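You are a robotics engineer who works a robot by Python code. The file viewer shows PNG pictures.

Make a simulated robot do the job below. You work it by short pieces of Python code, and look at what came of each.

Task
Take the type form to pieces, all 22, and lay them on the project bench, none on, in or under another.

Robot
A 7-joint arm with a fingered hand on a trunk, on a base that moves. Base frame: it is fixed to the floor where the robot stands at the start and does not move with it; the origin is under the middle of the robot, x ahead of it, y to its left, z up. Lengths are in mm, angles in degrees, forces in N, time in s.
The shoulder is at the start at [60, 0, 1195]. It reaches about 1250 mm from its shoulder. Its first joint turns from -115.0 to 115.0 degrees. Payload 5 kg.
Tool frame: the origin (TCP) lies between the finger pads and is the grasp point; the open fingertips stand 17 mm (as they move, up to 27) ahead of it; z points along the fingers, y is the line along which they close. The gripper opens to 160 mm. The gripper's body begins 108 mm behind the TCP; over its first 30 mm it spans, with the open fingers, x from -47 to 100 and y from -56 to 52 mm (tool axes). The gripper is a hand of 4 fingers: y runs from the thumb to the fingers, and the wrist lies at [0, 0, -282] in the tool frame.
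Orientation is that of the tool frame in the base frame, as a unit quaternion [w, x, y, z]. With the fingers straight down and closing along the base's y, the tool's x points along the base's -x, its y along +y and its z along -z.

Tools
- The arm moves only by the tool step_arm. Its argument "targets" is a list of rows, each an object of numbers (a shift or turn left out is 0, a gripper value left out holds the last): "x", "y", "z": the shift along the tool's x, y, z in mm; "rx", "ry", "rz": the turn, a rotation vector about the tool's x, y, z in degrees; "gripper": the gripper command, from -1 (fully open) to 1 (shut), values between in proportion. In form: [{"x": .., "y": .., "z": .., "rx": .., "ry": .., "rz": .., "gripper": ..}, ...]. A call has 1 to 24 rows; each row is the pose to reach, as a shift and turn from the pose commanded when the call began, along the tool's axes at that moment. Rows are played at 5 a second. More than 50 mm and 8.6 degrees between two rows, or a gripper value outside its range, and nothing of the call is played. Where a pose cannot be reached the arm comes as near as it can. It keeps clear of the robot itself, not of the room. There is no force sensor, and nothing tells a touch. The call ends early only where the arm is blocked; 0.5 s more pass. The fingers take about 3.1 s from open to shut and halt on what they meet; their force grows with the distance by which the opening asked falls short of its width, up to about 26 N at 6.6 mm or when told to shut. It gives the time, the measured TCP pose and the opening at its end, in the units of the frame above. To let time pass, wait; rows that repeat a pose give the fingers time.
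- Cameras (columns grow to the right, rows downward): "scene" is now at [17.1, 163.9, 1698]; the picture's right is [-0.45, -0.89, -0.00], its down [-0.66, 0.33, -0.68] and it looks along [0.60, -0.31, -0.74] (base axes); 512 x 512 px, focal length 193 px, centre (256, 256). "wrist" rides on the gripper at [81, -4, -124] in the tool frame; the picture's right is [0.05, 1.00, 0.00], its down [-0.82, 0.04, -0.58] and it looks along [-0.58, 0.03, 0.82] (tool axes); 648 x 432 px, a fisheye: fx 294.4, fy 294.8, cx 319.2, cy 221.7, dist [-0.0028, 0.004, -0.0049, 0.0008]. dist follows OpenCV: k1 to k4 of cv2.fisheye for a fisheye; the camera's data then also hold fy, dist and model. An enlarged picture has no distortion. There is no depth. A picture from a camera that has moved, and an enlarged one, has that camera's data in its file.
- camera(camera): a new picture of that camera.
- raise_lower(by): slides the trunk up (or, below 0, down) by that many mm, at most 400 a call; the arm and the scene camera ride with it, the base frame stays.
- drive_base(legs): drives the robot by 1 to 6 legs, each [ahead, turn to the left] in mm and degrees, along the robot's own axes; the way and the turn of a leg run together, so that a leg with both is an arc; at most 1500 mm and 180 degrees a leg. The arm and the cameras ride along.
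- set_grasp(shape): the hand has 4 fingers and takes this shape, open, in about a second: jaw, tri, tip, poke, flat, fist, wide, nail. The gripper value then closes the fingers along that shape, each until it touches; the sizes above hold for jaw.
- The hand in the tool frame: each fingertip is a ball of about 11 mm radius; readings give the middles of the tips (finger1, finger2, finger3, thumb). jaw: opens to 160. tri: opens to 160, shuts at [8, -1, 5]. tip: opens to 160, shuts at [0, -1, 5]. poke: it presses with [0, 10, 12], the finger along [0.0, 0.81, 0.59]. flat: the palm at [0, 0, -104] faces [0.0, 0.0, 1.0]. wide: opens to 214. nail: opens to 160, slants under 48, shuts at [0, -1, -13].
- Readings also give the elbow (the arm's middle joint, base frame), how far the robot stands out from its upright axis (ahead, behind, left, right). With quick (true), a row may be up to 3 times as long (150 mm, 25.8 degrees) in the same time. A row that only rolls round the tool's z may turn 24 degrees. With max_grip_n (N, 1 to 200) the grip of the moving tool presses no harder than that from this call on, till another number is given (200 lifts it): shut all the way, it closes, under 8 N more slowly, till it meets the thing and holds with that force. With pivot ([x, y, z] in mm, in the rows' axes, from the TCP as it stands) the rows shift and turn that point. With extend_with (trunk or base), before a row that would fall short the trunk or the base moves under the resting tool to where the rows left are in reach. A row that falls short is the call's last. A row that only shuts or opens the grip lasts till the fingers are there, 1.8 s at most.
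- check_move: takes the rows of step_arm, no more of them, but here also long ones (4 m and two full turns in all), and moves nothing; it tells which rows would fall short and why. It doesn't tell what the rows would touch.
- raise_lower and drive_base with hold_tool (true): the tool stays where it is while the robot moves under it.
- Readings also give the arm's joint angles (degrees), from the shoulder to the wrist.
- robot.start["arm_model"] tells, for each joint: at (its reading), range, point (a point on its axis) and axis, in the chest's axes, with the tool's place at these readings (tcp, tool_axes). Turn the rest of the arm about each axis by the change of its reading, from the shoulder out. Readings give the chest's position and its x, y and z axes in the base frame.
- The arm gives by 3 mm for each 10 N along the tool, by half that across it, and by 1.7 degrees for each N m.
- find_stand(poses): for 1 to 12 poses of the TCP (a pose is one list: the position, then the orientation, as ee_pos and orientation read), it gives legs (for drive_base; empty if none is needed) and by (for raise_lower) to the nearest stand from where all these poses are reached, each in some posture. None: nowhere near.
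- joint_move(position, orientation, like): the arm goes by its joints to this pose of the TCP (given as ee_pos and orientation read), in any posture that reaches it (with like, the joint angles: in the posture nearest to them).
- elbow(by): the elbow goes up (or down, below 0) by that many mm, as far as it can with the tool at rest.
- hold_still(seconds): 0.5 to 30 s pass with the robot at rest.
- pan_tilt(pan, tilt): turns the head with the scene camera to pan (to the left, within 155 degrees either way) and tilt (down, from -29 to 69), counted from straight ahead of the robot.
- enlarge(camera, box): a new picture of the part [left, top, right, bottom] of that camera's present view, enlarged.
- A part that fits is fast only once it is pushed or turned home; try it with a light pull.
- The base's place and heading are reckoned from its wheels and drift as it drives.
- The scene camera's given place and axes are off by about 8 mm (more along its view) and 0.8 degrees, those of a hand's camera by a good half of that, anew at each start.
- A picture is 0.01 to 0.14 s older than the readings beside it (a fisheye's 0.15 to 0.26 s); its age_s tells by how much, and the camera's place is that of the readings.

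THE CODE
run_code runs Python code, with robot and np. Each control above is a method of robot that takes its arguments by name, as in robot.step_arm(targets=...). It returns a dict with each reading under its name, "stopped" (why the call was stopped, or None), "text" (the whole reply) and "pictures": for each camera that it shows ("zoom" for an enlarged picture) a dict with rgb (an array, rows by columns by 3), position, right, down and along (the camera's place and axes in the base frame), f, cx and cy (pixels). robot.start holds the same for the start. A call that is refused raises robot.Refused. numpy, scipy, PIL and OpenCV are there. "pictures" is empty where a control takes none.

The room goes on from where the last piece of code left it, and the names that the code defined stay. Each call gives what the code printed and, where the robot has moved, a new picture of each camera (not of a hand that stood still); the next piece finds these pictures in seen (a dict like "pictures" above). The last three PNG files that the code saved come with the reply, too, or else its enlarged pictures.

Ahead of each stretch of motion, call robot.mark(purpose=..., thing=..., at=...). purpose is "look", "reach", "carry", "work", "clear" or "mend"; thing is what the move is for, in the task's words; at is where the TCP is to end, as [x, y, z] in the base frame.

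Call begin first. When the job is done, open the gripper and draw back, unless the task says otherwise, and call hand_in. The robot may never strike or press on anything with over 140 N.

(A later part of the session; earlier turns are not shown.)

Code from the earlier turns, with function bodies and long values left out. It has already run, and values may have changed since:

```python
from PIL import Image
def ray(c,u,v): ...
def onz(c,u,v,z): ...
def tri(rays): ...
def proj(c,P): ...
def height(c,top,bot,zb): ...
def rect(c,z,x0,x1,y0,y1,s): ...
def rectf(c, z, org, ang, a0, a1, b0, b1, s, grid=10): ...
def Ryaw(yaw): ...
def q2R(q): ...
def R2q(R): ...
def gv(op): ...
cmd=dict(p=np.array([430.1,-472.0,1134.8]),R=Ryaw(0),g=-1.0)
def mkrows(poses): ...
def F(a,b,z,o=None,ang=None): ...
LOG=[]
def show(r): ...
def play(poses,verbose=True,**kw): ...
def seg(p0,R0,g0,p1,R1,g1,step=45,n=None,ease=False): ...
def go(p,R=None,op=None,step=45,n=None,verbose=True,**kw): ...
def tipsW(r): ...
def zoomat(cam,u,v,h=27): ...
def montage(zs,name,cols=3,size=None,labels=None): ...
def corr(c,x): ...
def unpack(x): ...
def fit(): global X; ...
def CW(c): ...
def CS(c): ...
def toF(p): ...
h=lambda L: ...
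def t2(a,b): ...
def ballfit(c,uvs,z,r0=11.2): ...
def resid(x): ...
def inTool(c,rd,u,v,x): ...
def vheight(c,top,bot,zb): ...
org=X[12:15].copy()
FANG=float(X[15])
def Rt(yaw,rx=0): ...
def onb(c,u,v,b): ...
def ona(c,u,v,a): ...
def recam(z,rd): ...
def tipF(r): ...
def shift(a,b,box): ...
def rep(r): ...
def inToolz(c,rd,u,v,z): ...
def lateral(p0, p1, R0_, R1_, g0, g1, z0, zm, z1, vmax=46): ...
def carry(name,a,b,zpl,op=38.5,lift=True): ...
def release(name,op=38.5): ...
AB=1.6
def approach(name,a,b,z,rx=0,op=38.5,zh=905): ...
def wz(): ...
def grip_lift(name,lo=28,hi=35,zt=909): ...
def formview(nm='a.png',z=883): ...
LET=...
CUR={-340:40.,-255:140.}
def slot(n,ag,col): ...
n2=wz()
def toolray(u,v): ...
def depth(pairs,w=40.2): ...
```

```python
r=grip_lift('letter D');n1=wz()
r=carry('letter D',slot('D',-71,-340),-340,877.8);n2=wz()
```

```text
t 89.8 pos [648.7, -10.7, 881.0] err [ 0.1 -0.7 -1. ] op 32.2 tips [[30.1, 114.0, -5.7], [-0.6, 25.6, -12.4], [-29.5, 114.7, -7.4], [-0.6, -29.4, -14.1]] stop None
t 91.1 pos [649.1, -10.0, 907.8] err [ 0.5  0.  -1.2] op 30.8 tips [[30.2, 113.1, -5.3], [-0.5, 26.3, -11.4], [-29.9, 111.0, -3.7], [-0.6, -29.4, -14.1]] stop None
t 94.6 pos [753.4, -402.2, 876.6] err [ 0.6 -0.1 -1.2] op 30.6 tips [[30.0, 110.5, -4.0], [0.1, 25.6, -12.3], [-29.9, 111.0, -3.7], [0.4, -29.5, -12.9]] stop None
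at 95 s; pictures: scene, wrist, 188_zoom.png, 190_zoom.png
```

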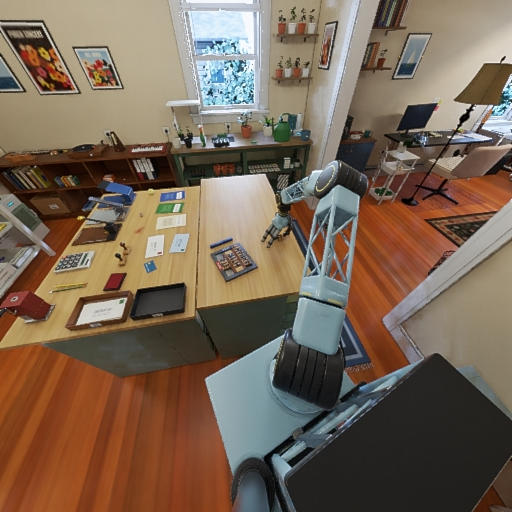

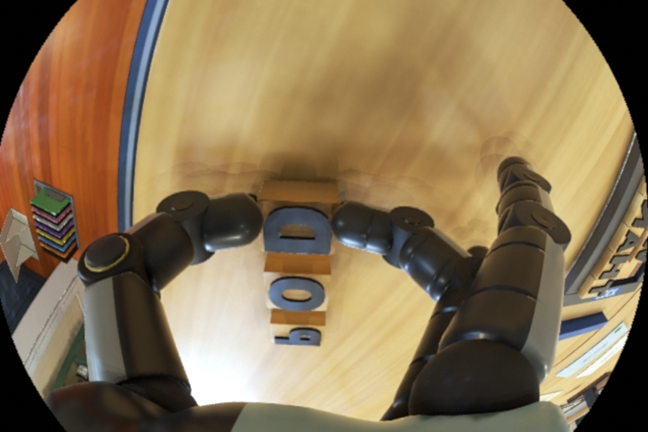

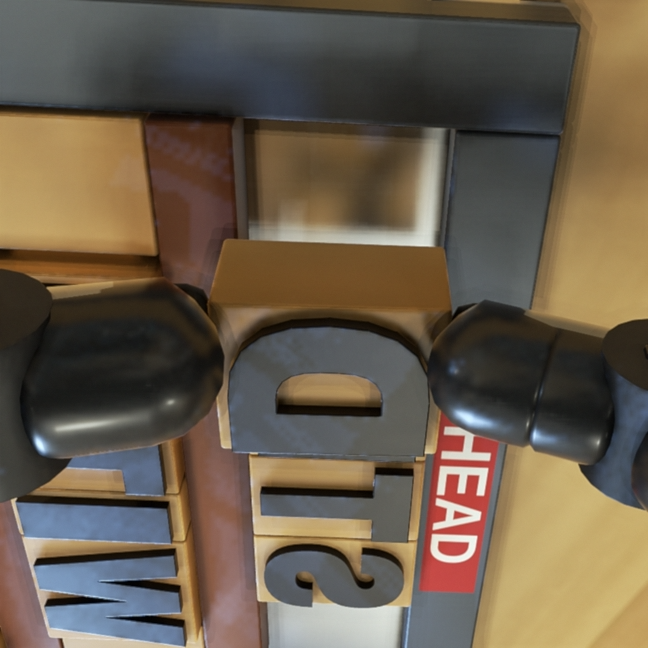

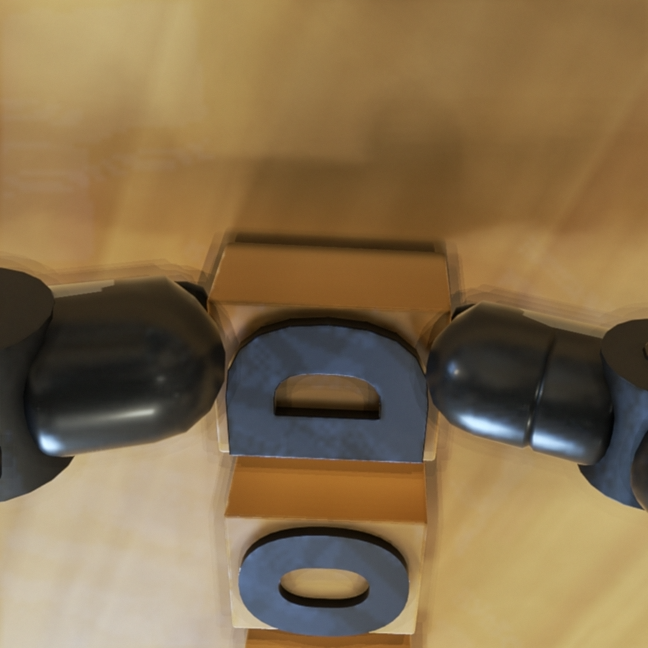

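```python
def approach(name,a,b,z,rx=0,op=38.5,zh=905):
    ac=a+2.2-0.008*a
    R=Rt(FANG,rx);p0=cmd['p'].copy();p1=F(ac,b,z)
    robot.mark(purpose='reach',thing=name,at=[float(v) for v in p1])
    ps=[(p0+np.array([0,0,dz]),cmd['R'],cmd['g']) for dz in (8,22)]
    ps+=lateral(ps[-1][0],p1,cmd['R'],R,cmd['g'],gv(op),ps[-1][0][2],zh+7,zh-3)
    ps+=[(F(ac,b,zz),R,gv(op)) for zz in (z+11,z+4,z)]
    r=play(ps);rep(r);return r
r=release('letter D')
r=approach('letter T of THANKS',80,-56.2,881.5,rx=-3)
n2=wz()
```

```text
t 96.4 pos [753.3, -401.9, 877.3] err [ 0.5  0.2 -0.5] op 38.5 tips [[30.1, 120.2, -11.0], [-0.2, 29.8, -12.5], [-29.5, 123.6, -13.4], [-0.8, -33.2, -13.9]] stop None
t 99.6 pos [804.6, -115.5, 879.0] err [-0.4 -0.2 -2.5] op 38.5 tips [[30.5, 125.1, -15.1], [-0.2, 29.8, -12.5], [-30.5, 121.7, -13.2], [-0.8, -33.2, -13.9]] stop None
   rot [-2.9  0.3  0.2] tips [[81.6, -27.2, 893.0], [81.9, -90.2, 891.2]]
at 100 s; pictures: scene, wrist, 194_zoom.png
```

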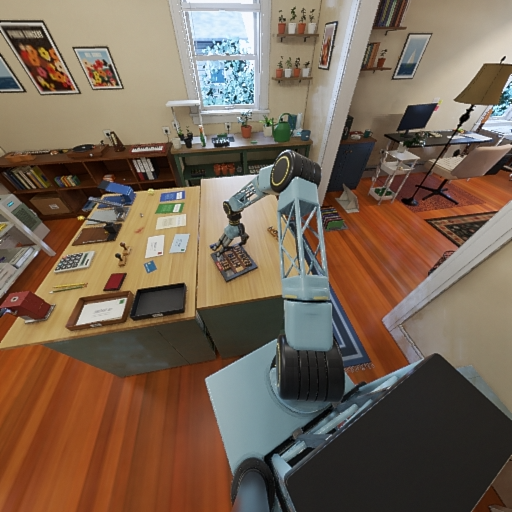

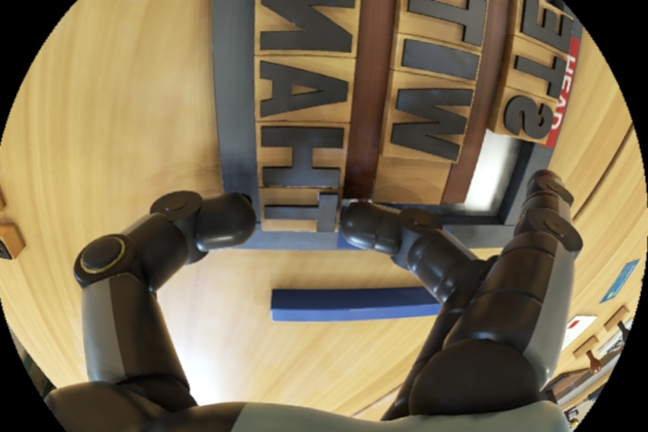

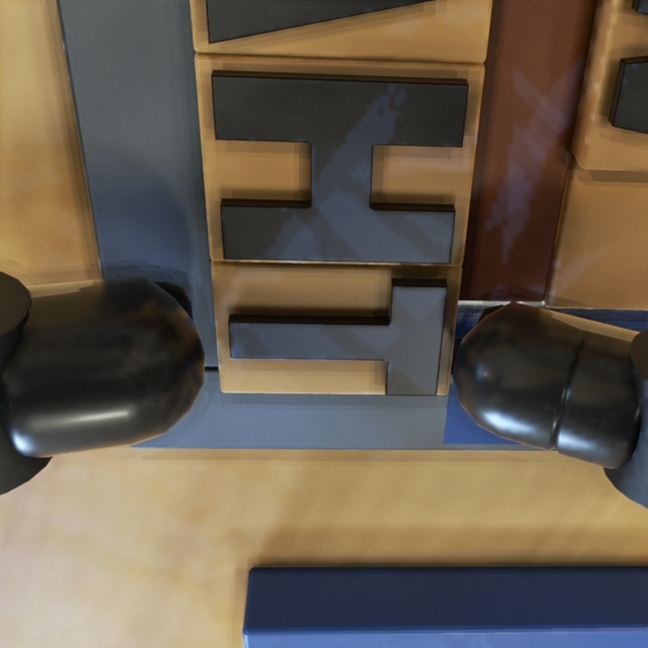

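```python
r=grip_lift('letter T of THANKS');n1=wz()
r=carry('letter T of THANKS',slot('T of THANKS',80,-340),-340,877.3);n2=wz()
r=release('letter T of THANKS')
r=approach('letter H of THANKS',56.5,-56.2,881.5,rx=-3.5)
n3=wz()
```

```text
t 100.7 pos [804.4, -115.1, 879.4] err [-0.6  0.2 -2.1] op 31.8 tips [[30.3, 115.1, -6.9], [0.0, 26.2, -11.4], [-30.2, 113.2, -5.9], [-0.1, -29.4, -14.1]] stop None
t 102.1 pos [804.7, -116.0, 908.5] err [-0.3 -0.7 -0.5] op 31.0 tips [[29.4, 100.8, 1.5], [0.0, 26.2, -11.4], [-30.3, 103.2, 1.7], [-0.1, -29.4, -14.1]] stop None
t 104.9 pos [716.0, -403.3, 877.6] err [-0.6  0.6  0.3] op 31.0 tips [[29.4, 100.8, 1.5], [0.0, 26.2, -11.4], [-30.3, 103.2, 1.7], [-0.1, -29.4, -14.1]] stop None
t 106.7 pos [717.1, -404.8, 876.6] err [ 0.5 -0.9 -0.7] op 37.3 tips [[29.8, 122.0, -12.3], [0.0, 29.4, -10.9], [-30.1, 121.3, -11.4], [-0.2, -32.7, -13.8]] stop None
t 110.0 pos [782.6, -117.4, 880.0] err [ 0.9 -0.9 -1.5] op 37.4 tips [[29.8, 123.1, -12.8], [-0.6, 29.6, -10.0], [-30.1, 125.2, -15.2], [-0.2, -32.7, -13.8]] stop None
   rot [-3.2  0.   0.2] tips [[59.8, -28.2, 891.6], [59.2, -90.6, 891.9]]
at 110 s; pictures: scene, wrist, 198_zoom.png, 200_zoom.png, 203_zoom.png
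```

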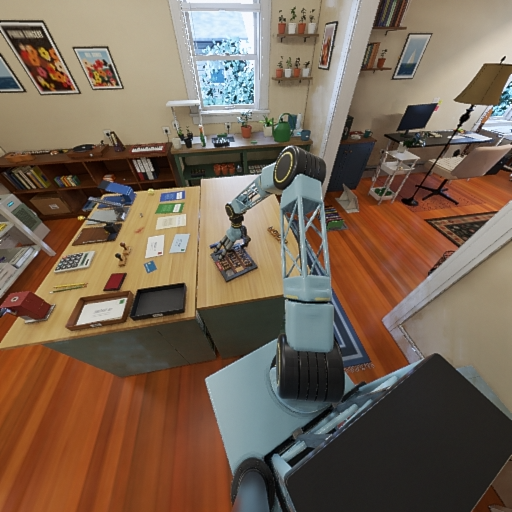

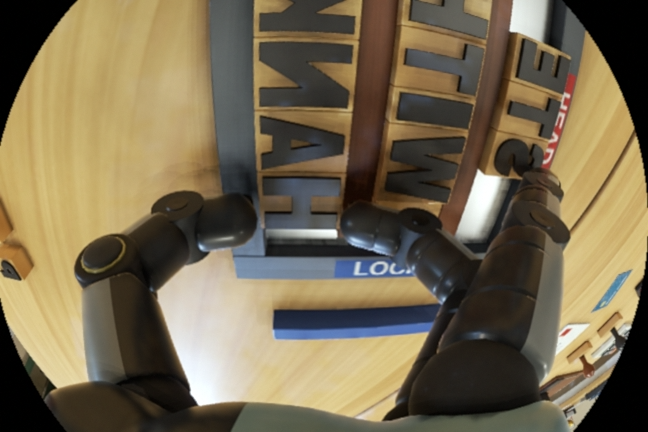

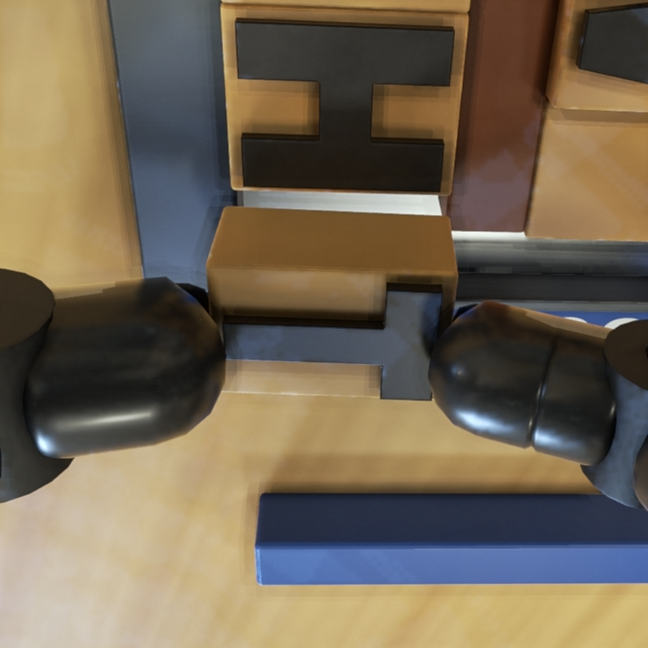

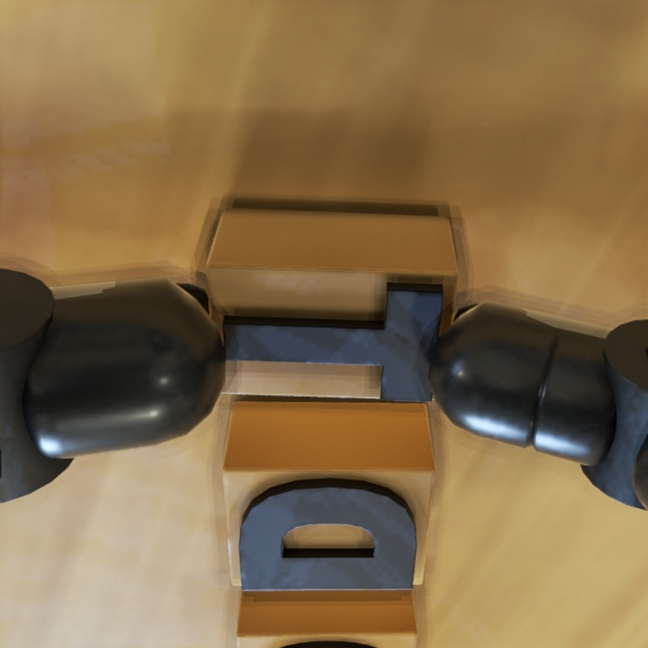

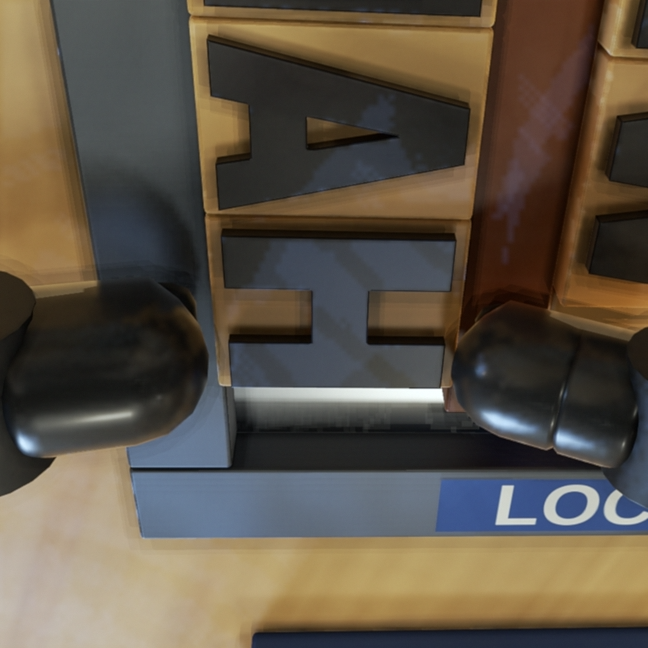

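```python
r=grip_lift('letter H of THANKS');n1=wz()
r=carry('letter H of THANKS',slot('H of THANKS',56.5,-340),-340,877.3);n2=wz()
r=release('letter H of THANKS')
r=approach('letter S of THANKS',-69.5,-56.2,881.5,rx=-3.5)
n3=wz()
```

```text
t 111.2 pos [782.4, -115.6, 880.8] err [ 0.7  0.9 -0.7] op 32.0 tips [[30.0, 116.0, -7.8], [0.4, 25.1, -12.2], [-30.0, 113.6, -7.3], [0.6, -30.3, -14.1]] stop None
t 112.5 pos [782.0, -115.9, 907.3] err [ 0.3  0.6 -1.7] op 30.9 tips [[30.2, 109.4, -2.6], [0.6, 26.0, -10.7], [-30.1, 100.4, 2.8], [-0.7, -29.3, -13.7]] stop None
t 115.6 pos [677.1, -406.9, 877.2] err [-0.  -1.  -0.1] op 31.0 tips [[30.2, 109.4, -2.6], [0.6, 26.0, -10.7], [-30.1, 100.4, 2.8], [-0.7, -29.3, -13.7]] stop None
t 117.4 pos [678.0, -407.5, 876.3] err [ 0.9 -1.6 -1. ] op 37.3 tips [[29.9, 121.7, -11.9], [-0.5, 29.3, -10.4], [-30.7, 124.9, -15.0], [-0.7, -31.8, -14.3]] stop None
t 120.5 pos [655.9, -123.9, 880.1] err [-1.  -1.1 -1.4] op 37.5 tips [[29.5, 124.9, -14.9], [0.0, 29.8, -11.3], [-30.6, 122.1, -12.7], [-0.7, -31.8, -14.3]] stop None
   rot [-3.4  0.3  0.2] tips [[-67.6, -28.2, 893.2], [-67.1, -89.9, 892.5]]
at 121 s; pictures: scene, wrist, 207_zoom.png, 209_zoom.png, 212_zoom.png
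```

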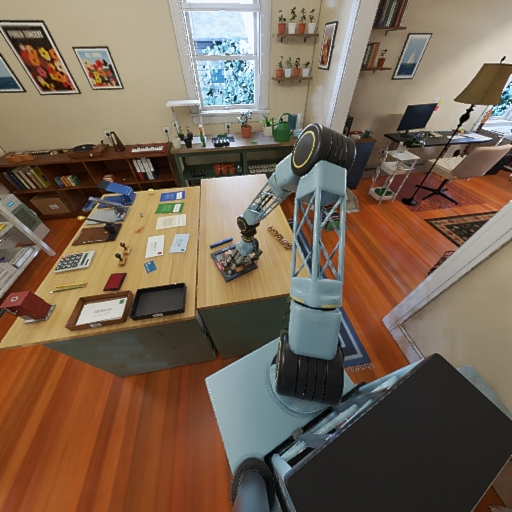

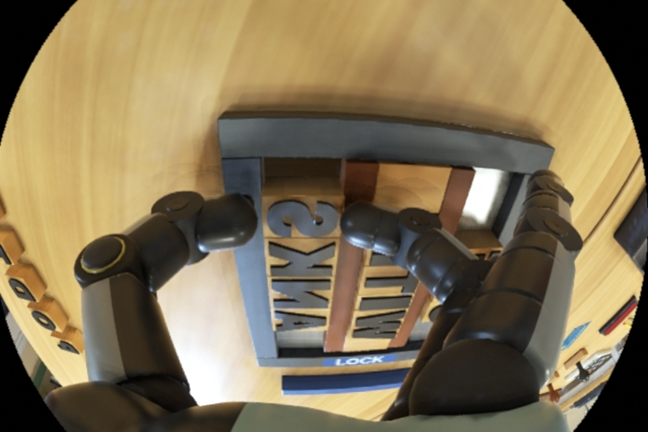

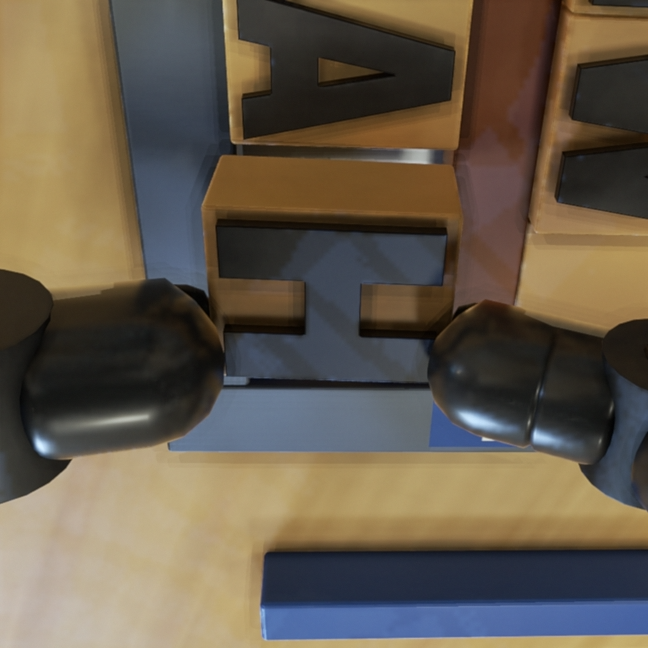

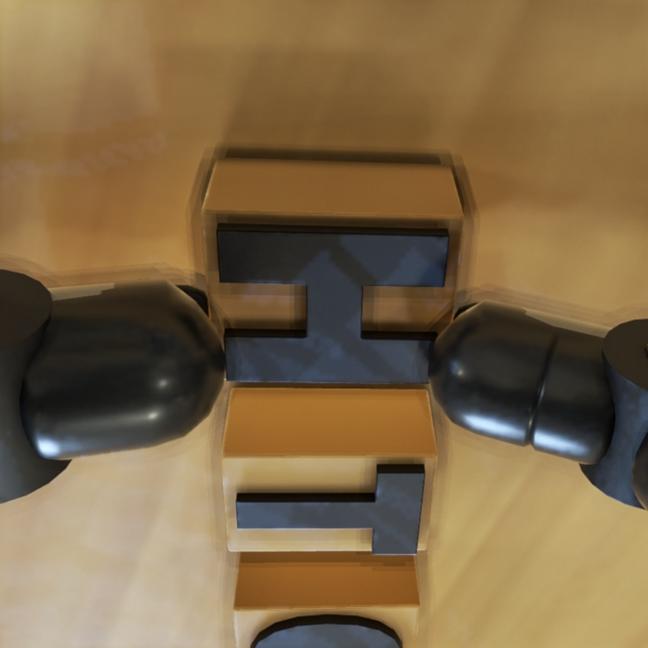

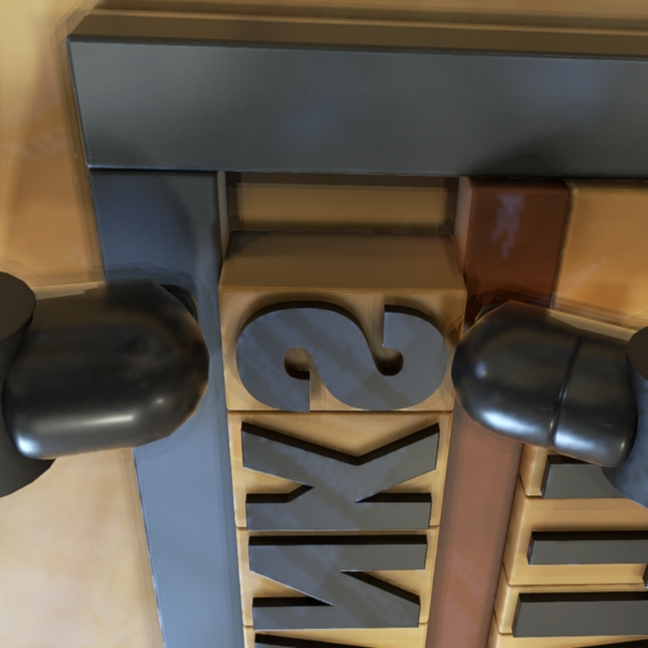

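```python
r=grip_lift('letter S of THANKS');n1=wz()
r=carry('letter S of THANKS',slot('S of THANKS',-69.5,-340),-340,877.3);n2=wz()
r=release('letter S of THANKS')
r=approach('letter W',42,0.4,882,rx=0)
n3=wz()
```

```text
t 121.7 pos [657.4, -121.8, 880.4] err [ 0.5  1.  -1.1] op 32.2 tips [[29.9, 113.4, -7.2], [-0.8, 25.7, -12.1], [-29.5, 117.0, -7.7], [-0.5, -29.3, -13.4]] stop None
t 123.0 pos [656.9, -123.1, 905.7] err [ 0.  -0.3 -3.3] op 31.7 tips [[29.8, 100.1, 2.3], [-0.8, 25.7, -12.1], [-30.2, 106.1, -0.3], [-0.5, -29.3, -13.4]] stop None
t 125.8 pos [623.1, -410.0, 876.8] err [ 0.1 -1.4 -0.5] op 31.7 tips [[29.8, 100.1, 2.3], [-0.8, 25.7, -12.1], [-29.2, 104.2, 1.1], [-0.5, -29.3, -13.4]] stop None
t 127.4 pos [623.3, -409.9, 876.3] err [ 0.3 -1.3 -1. ] op 37.5 tips [[29.5, 124.7, -13.2], [0.2, 30.3, -11.4], [-29.9, 125.1, -15.2], [-0.9, -32.8, -14.0]] stop None
t 130.9 pos [763.0, -60.7, 880.8] err [-1.5 -0.  -1.2] op 37.4 tips [[29.9, 123.8, -15.0], [0.2, 30.3, -11.4], [-29.9, 125.1, -15.2], [-0.9, -32.8, -14.0]] stop None
   rot [ 0.2 -0.1 -0.1] tips [[42.1, 30.8, 892.1], [43.3, -32.3, 894.9]]
at 131 s; pictures: scene, wrist, 216_zoom.png, 218_zoom.png, 221_zoom.png
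```

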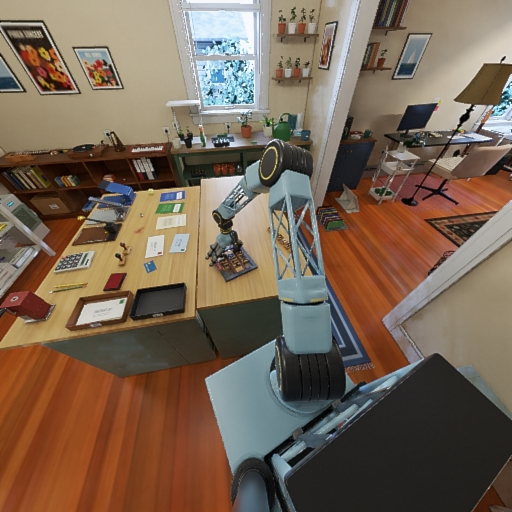

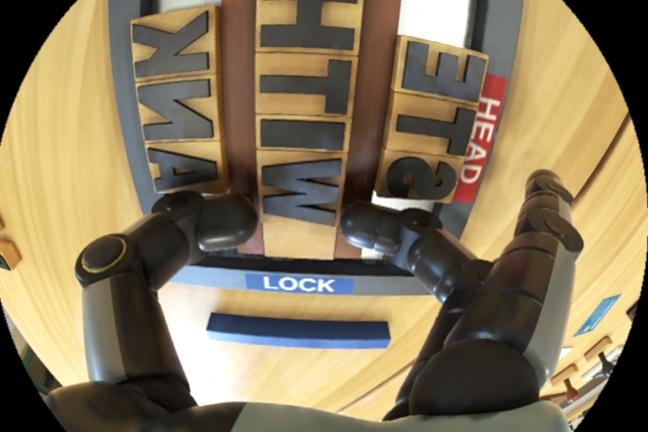

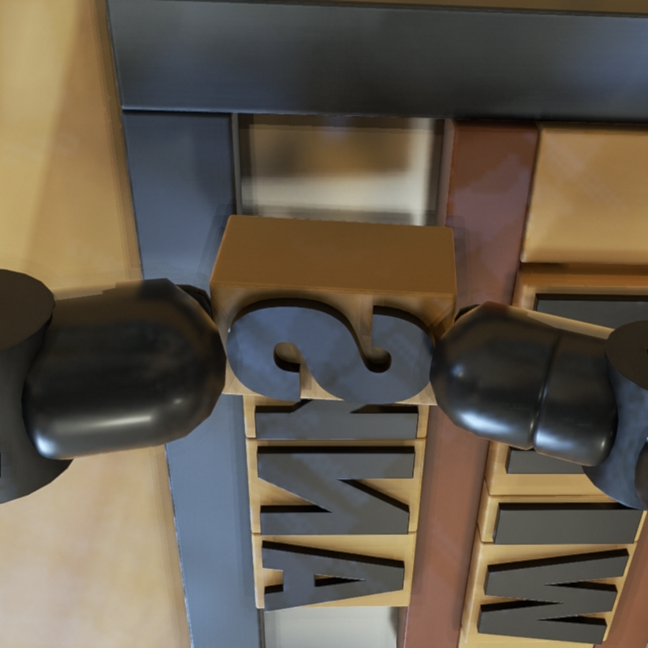

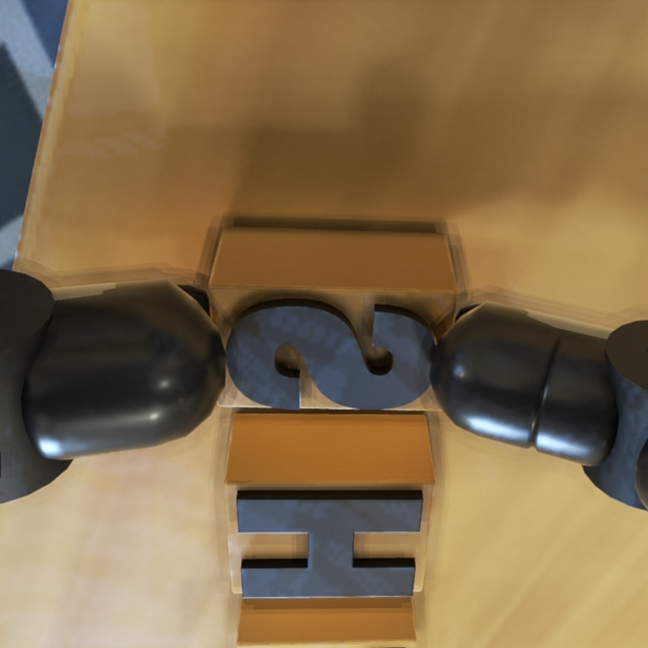

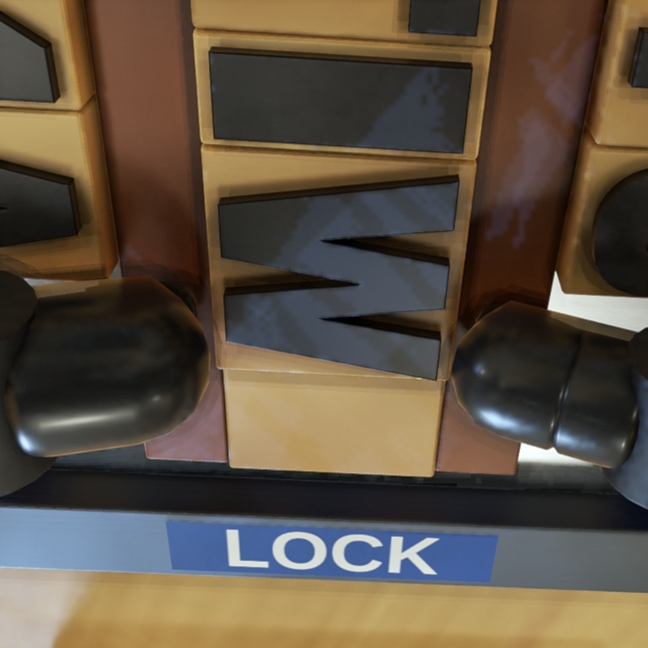

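```python
r=grip_lift('letter W',zt=912);n1=wz()
r=carry('letter W',slot('W',42,-255),-255,877.8);n2=wz()
r=release('letter W')
r=approach('letter H of WITH',-57.5,0.4,882,rx=0)
n3=wz()
```

```text
t 132.1 pos [763.0, -60.6, 881.1] err [-1.5  0.1 -0.9] op 31.6 tips [[30.4, 114.1, -7.1], [-0.2, 25.5, -12.2], [-29.7, 115.3, -6.7], [0.0, -28.6, -14.5]] stop None
t 133.3 pos [764.1, -61.2, 910.7] err [-0.4 -0.5 -1.3] op 31.0 tips [[29.6, 100.6, 0.4], [0.0, 25.9, -10.8], [-30.0, 100.0, 2.2], [0.0, -28.6, -14.5]] stop None
t 136.0 pos [865.9, -312.6, 877.4] err [-1.  -1.3 -0.4] op 31.1 tips [[29.6, 100.6, 0.4], [0.0, 25.8, -11.7], [-30.0, 100.0, 2.2], [0.0, -28.6, -14.5]] stop None
t 137.8 pos [866.1, -312.5, 877.1] err [-0.8 -1.2 -0.7] op 37.6 tips [[30.3, 121.0, -11.1], [0.3, 30.3, -10.7], [-29.8, 121.8, -12.1], [0.1, -32.2, -12.9]] stop None
t 141.0 pos [666.1, -66.5, 882.0] err [ 0.2 -0.9  0. ] op 37.8 tips [[29.7, 119.1, -10.0], [0.3, 30.3, -10.7], [-29.8, 121.8, -12.1], [-0.3, -31.4, -14.6]] stop None
   rot [ 0.3 -0.1  0. ] tips [[-55.0, 29.9, 892.5], [-54.4, -31.8, 896.8]]
at 141 s; pictures: scene, wrist, 225_zoom.png, 227_zoom.png, 230_zoom.png
```

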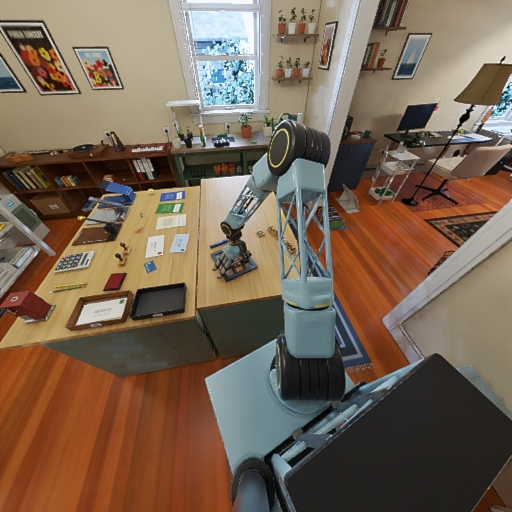

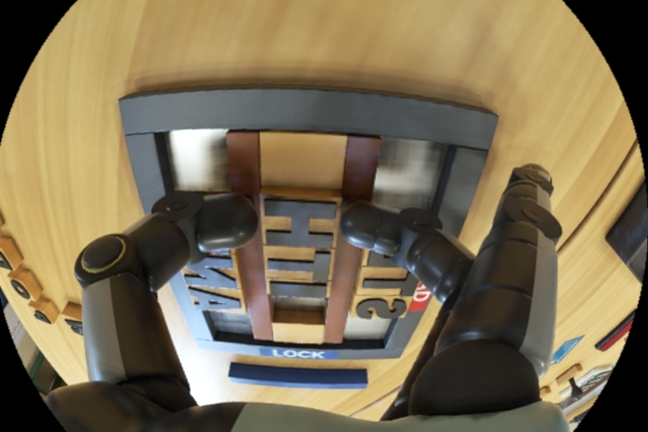

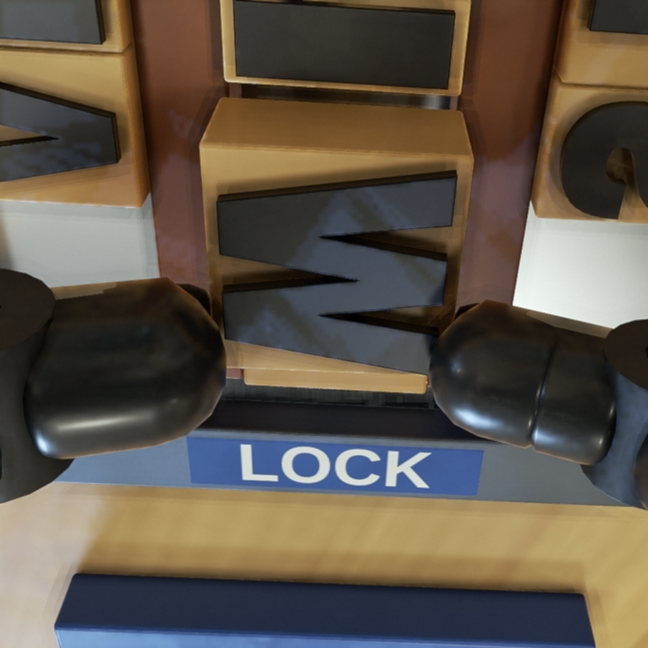

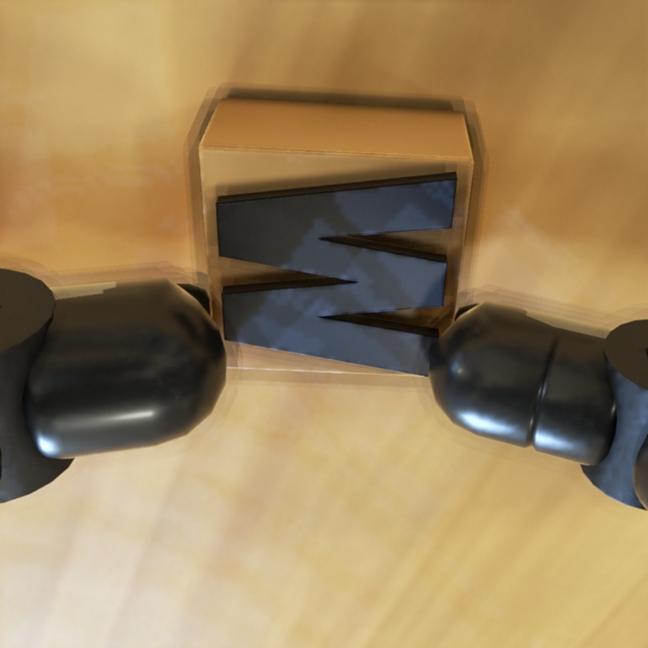

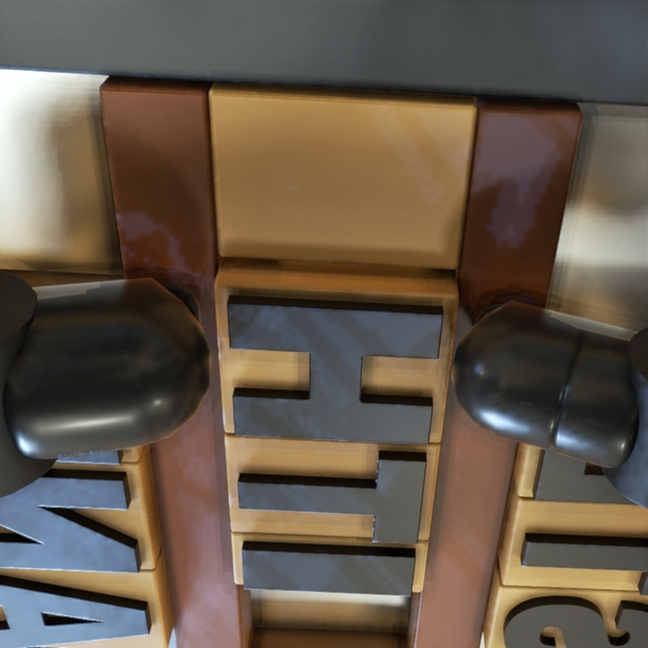

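```python
n2=n3
print(depth([((224,434),(439,446)),((231,532),(429,542))]))
def edges(z,rows,xl,xr):
    g=z['rgb'].astype(float)
    for y in rows:
        print(y,'L',(g[y-2:y+3,xl-9:xl+9,1].mean(0)).round().astype(int).tolist(),'R',(g[y-2:y+3,xr-9:xr+9,1].mean(0)).round().astype(int).tolist())
edges(n3,[480],228,434)
Image.fromarray(n3['rgb'][250:600,130:530]).resize((1200,1050),Image.LANCZOS).save('a.png')
```

```text
[[-24.3, 0.2, 1.1], [-49.4, 0.3, 0.1]]
480 L [82, 82, 82, 82, 82, 82, 79, 81, 126, 165, 160, 155, 148, 147, 148, 147, 149, 151] R [103, 112, 114, 115, 118, 123, 126, 123, 114, 115, 113, 80, 66, 72, 74, 75, 76, 77]
at 141 s; pictures: a.png
```

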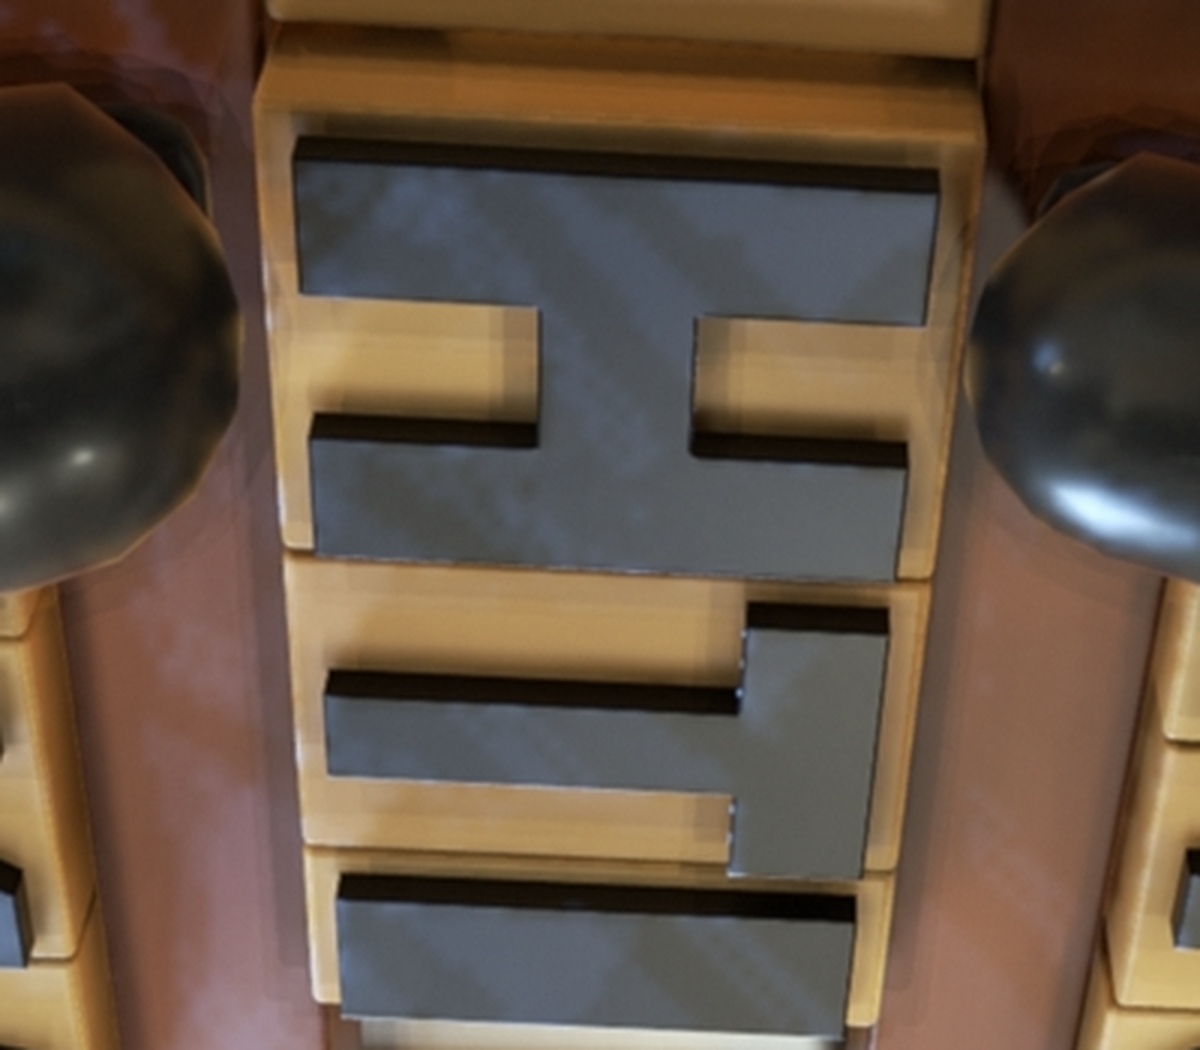

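```python
f=toF(cmd['p'])
r=play([(F(f[0]-1.5,f[1],881.3),cmd['R'],cmd['g'])]);rep(r)
r=grip_lift('letter H of WITH',zt=912);n1=wz()
r=carry('letter H of WITH',slot('H of WITH',-59,-255),-255,877.4);n2=wz()
r=release('letter H of WITH')
r=approach('letter S of POSTED',19.5,56.8,882,rx=0)
n3=wz()
```

```text
t 141.8 pos [663.1, -65.7, 880.1] err [-1.3  0.  -1.2] op 37.5 tips [[29.7, 119.1, -10.0], [0.3, 30.3, -10.7], [-29.8, 121.8, -12.1], [-0.4, -30.5, -14.0]] stop None
   rot [ 0.3 -0.1  0. ] tips [[-58.0, 30.8, 890.6], [-57.3, -29.9, 894.3]]
t 143.0 pos [663.3, -65.8, 879.6] err [-1.1 -0.1 -1.7] op 32.5 tips [[30.0, 112.0, -4.5], [0.3, 25.8, -12.0], [-30.2, 109.7, -3.0], [0.7, -29.2, -14.5]] stop None
t 144.2 pos [664.3, -65.8, 910.2] err [-0.1 -0.1 -1.8] op 31.6 tips [[29.7, 110.8, -3.9], [0.3, 25.8, -12.0], [-30.8, 105.1, 0.3], [0.7, -29.2, -14.5]] stop None
t 146.9 pos [792.8, -315.8, 874.9] err [-0.  -0.8 -2.5] op 31.6 tips [[29.7, 110.8, -3.9], [0.3, 25.8, -12.0], [-30.8, 105.1, 0.3], [0.7, -29.2, -14.5]] stop None
t 148.7 pos [792.8, -315.7, 874.9] err [-0.  -0.7 -2.5] op 38.3 tips [[29.3, 123.7, -15.2], [-0.6, 29.4, -11.8], [-30.5, 119.9, -12.6], [0.4, -31.4, -14.1]] stop None
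t 151.9 pos [739.4, -5.4, 880.7] err [ 0.   0.1 -1.3] op 38.3 tips [[29.7, 124.5, -14.5], [-0.6, 29.4, -11.8], [-29.4, 124.6, -15.5], [0.4, -31.4, -14.1]] stop None
   rot [ 0.1  0.  -0.1] tips [[22.1, 86.3, 892.4], [21.2, 25.5, 894.9]]
at 152 s; pictures: scene, wrist, 235_zoom.png, 237_zoom.png, 240_zoom.png
```

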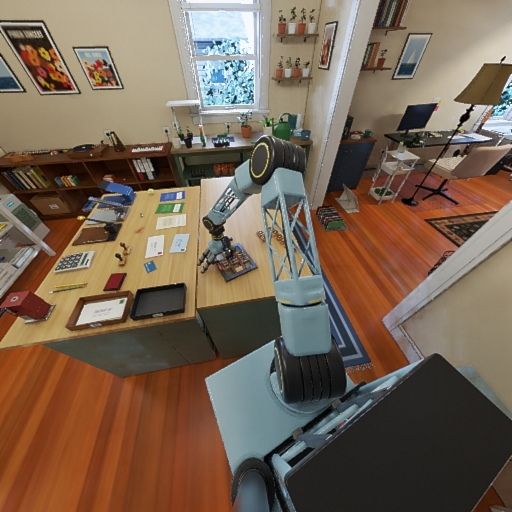

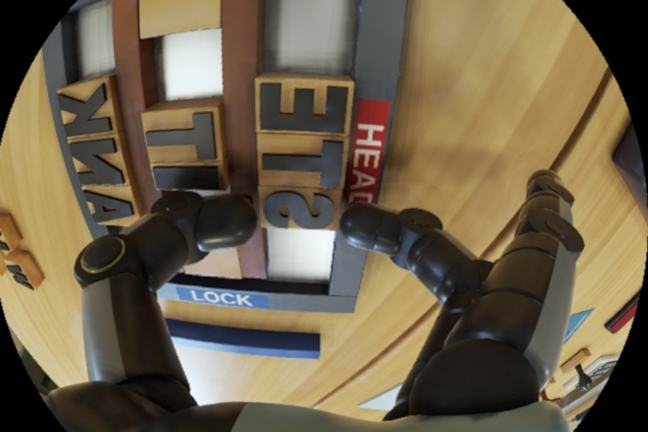

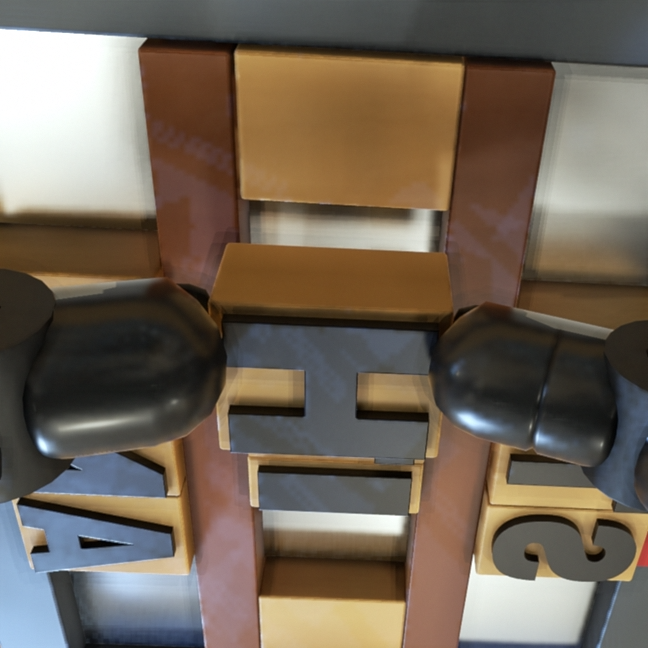

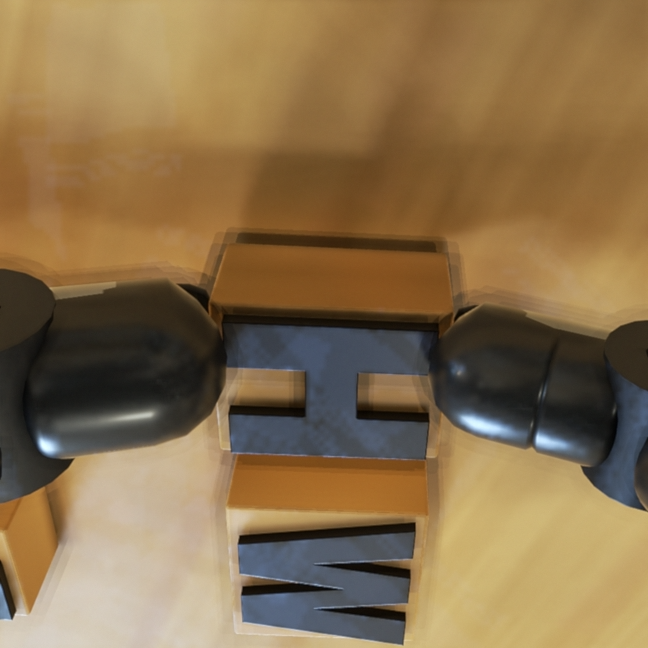

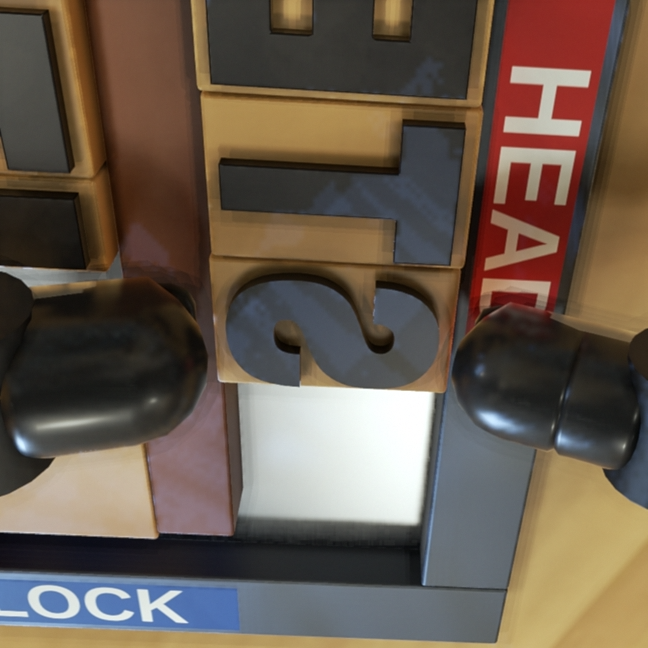

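```python
r=grip_lift('letter S of POSTED');n1=wz()
r=carry('letter S of POSTED',slot('S of POSTED',19.5,-255),-255,877.8);n2=wz()
r=release('letter S of POSTED')
r=approach('letter A',21,-56.2,881.5,rx=-3.5)
n3=wz()
```

```text
t 153.0 pos [740.0, -5.8, 880.4] err [ 0.6 -0.3 -1.6] op 31.7 tips [[30.0, 114.9, -7.2], [0.2, 25.2, -12.4], [-30.5, 114.7, -7.2], [-0.1, -29.2, -13.7]] stop None
t 154.4 pos [739.4, -4.2, 906.5] err [ 0.   1.3 -2.5] op 31.8 tips [[29.3, 99.9, 2.1], [0.2, 25.2, -12.4], [-30.2, 100.6, 1.5], [-0.1, -29.2, -13.7]] stop None
t 157.4 pos [759.0, -317.2, 877.4] err [ 0.1 -0.5 -0.4] op 31.8 tips [[29.3, 99.9, 2.1], [0.2, 25.2, -12.4], [-30.2, 100.6, 1.5], [-0.1, -29.2, -13.7]] stop None
t 158.9 pos [758.8, -317.0, 877.3] err [-0.1 -0.3 -0.5] op 37.9 tips [[29.8, 123.9, -14.8], [0.1, 30.4, -12.2], [-29.9, 123.5, -14.1], [-1.0, -32.0, -14.8]] stop None
t 161.8 pos [745.6, -118.8, 879.4] err [-0.9 -0.5 -2.1] op 38.1 tips [[29.9, 124.3, -15.4], [0.1, 30.4, -12.2], [-30.3, 124.1, -15.3], [-1.0, -32.0, -14.8]] stop None
   rot [-3.4 -0.1  0. ] tips [[22.0, -27.1, 893.4], [23.1, -89.5, 892.3]]
at 162 s; pictures: scene, wrist, 244_zoom.png, 246_zoom.png, 249_zoom.png
```

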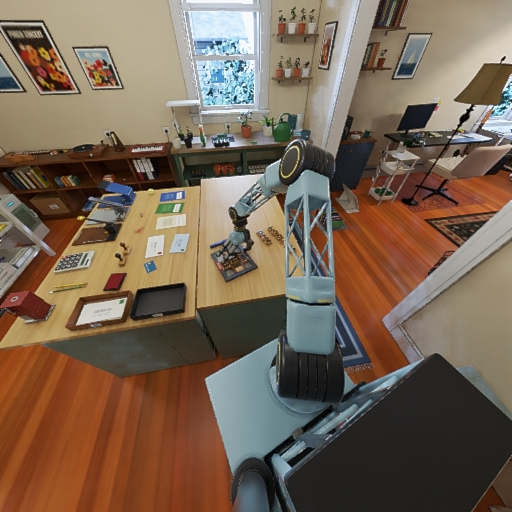

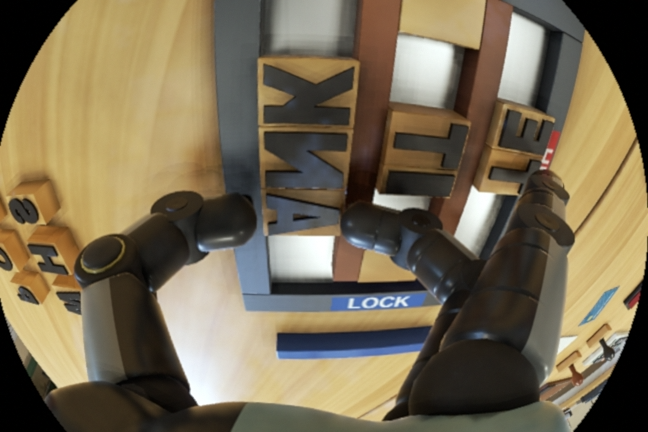

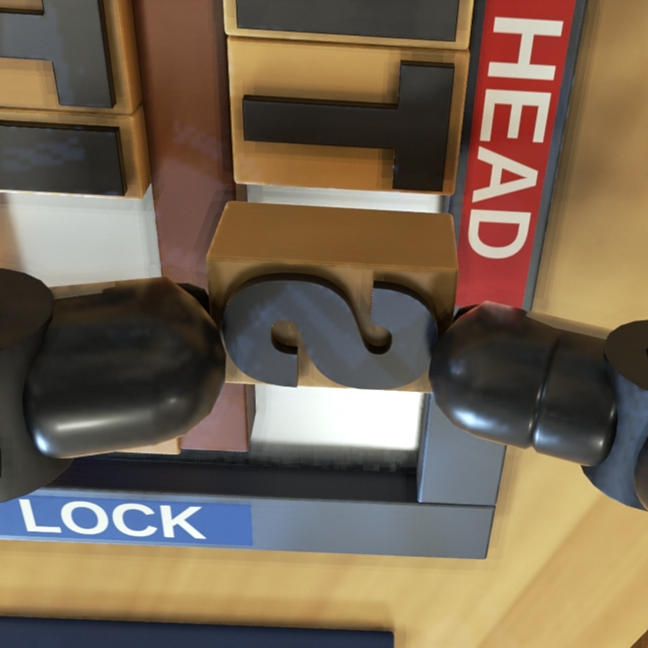

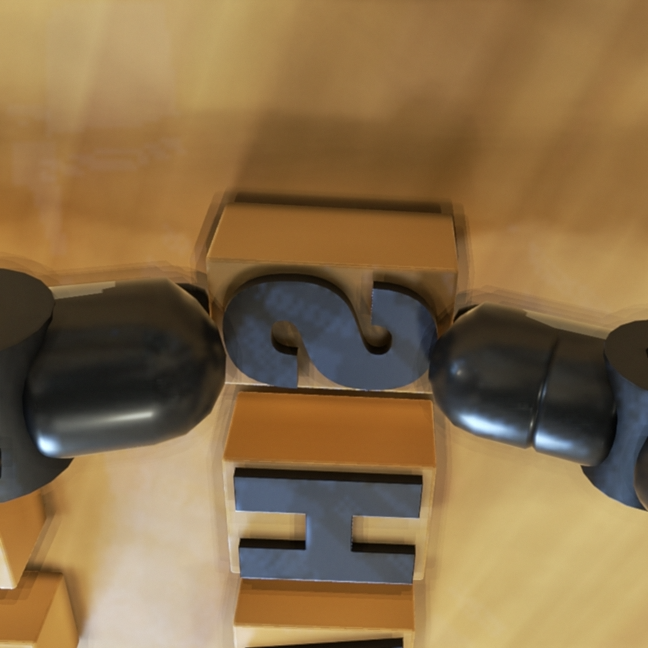

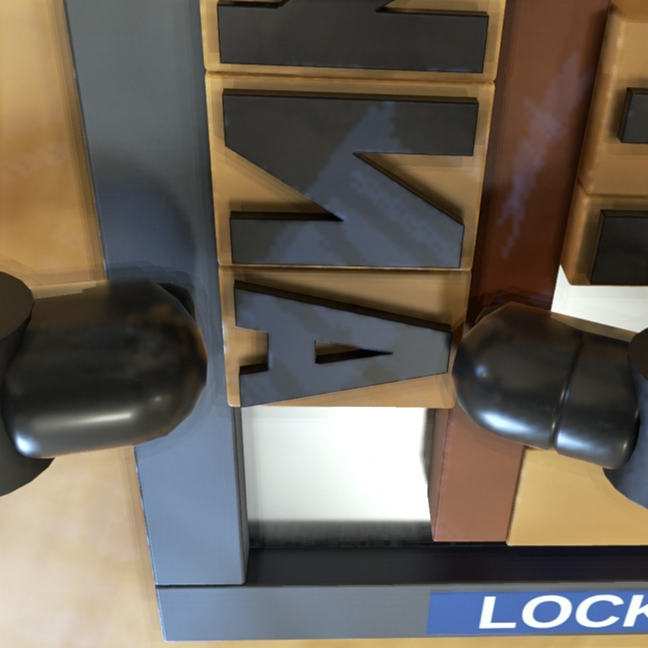

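```python
r=grip_lift('letter A');n1=wz()
r=carry('letter A',slot('A',20.5,-255),-255,877.3);n2=wz()
r=release('letter A')
r=approach('letter K',-40.5,-55.6,881.5,rx=-3.5)
n3=wz()
```

```text
t 162.9 pos [745.4, -118.4, 880.2] err [-1.1 -0.1 -1.3] op 32.2 tips [[30.2, 116.9, -9.7], [0.2, 25.4, -12.2], [-30.1, 113.9, -7.4], [-0.5, -29.1, -14.3]] stop None
t 164.1 pos [745.9, -118.5, 907.7] err [-0.6 -0.2 -1.3] op 31.0 tips [[30.2, 101.3, 1.9], [0.2, 25.4, -12.2], [-30.2, 100.9, 1.2], [-0.5, -29.1, -14.3]] stop None
t 166.7 pos [715.5, -319.2, 878.0] err [-0.  -0.3  0.7] op 31.1 tips [[30.2, 101.3, 1.9], [0.2, 25.4, -12.2], [-29.7, 99.4, 2.5], [-0.5, -29.1, -14.3]] stop None
t 168.4 pos [715.3, -319.2, 877.5] err [-0.2 -0.3  0.2] op 37.6 tips [[29.9, 121.2, -12.0], [-0.4, 30.1, -11.4], [-30.6, 123.5, -13.9], [-0.2, -31.4, -13.9]] stop None
t 171.2 pos [685.7, -120.5, 880.5] err [ 0.1  0.2 -1. ] op 37.8 tips [[30.6, 119.0, -9.0], [-0.4, 30.1, -11.4], [-29.7, 125.6, -15.6], [-0.2, -31.4, -13.9]] stop None
   rot [-3.3  0.  -0.1] tips [[-37.5, -26.0, 893.6], [-37.6, -87.5, 892.6]]
at 171 s; pictures: scene, wrist, 253_zoom.png, 255_zoom.png, 258_zoom.png
```

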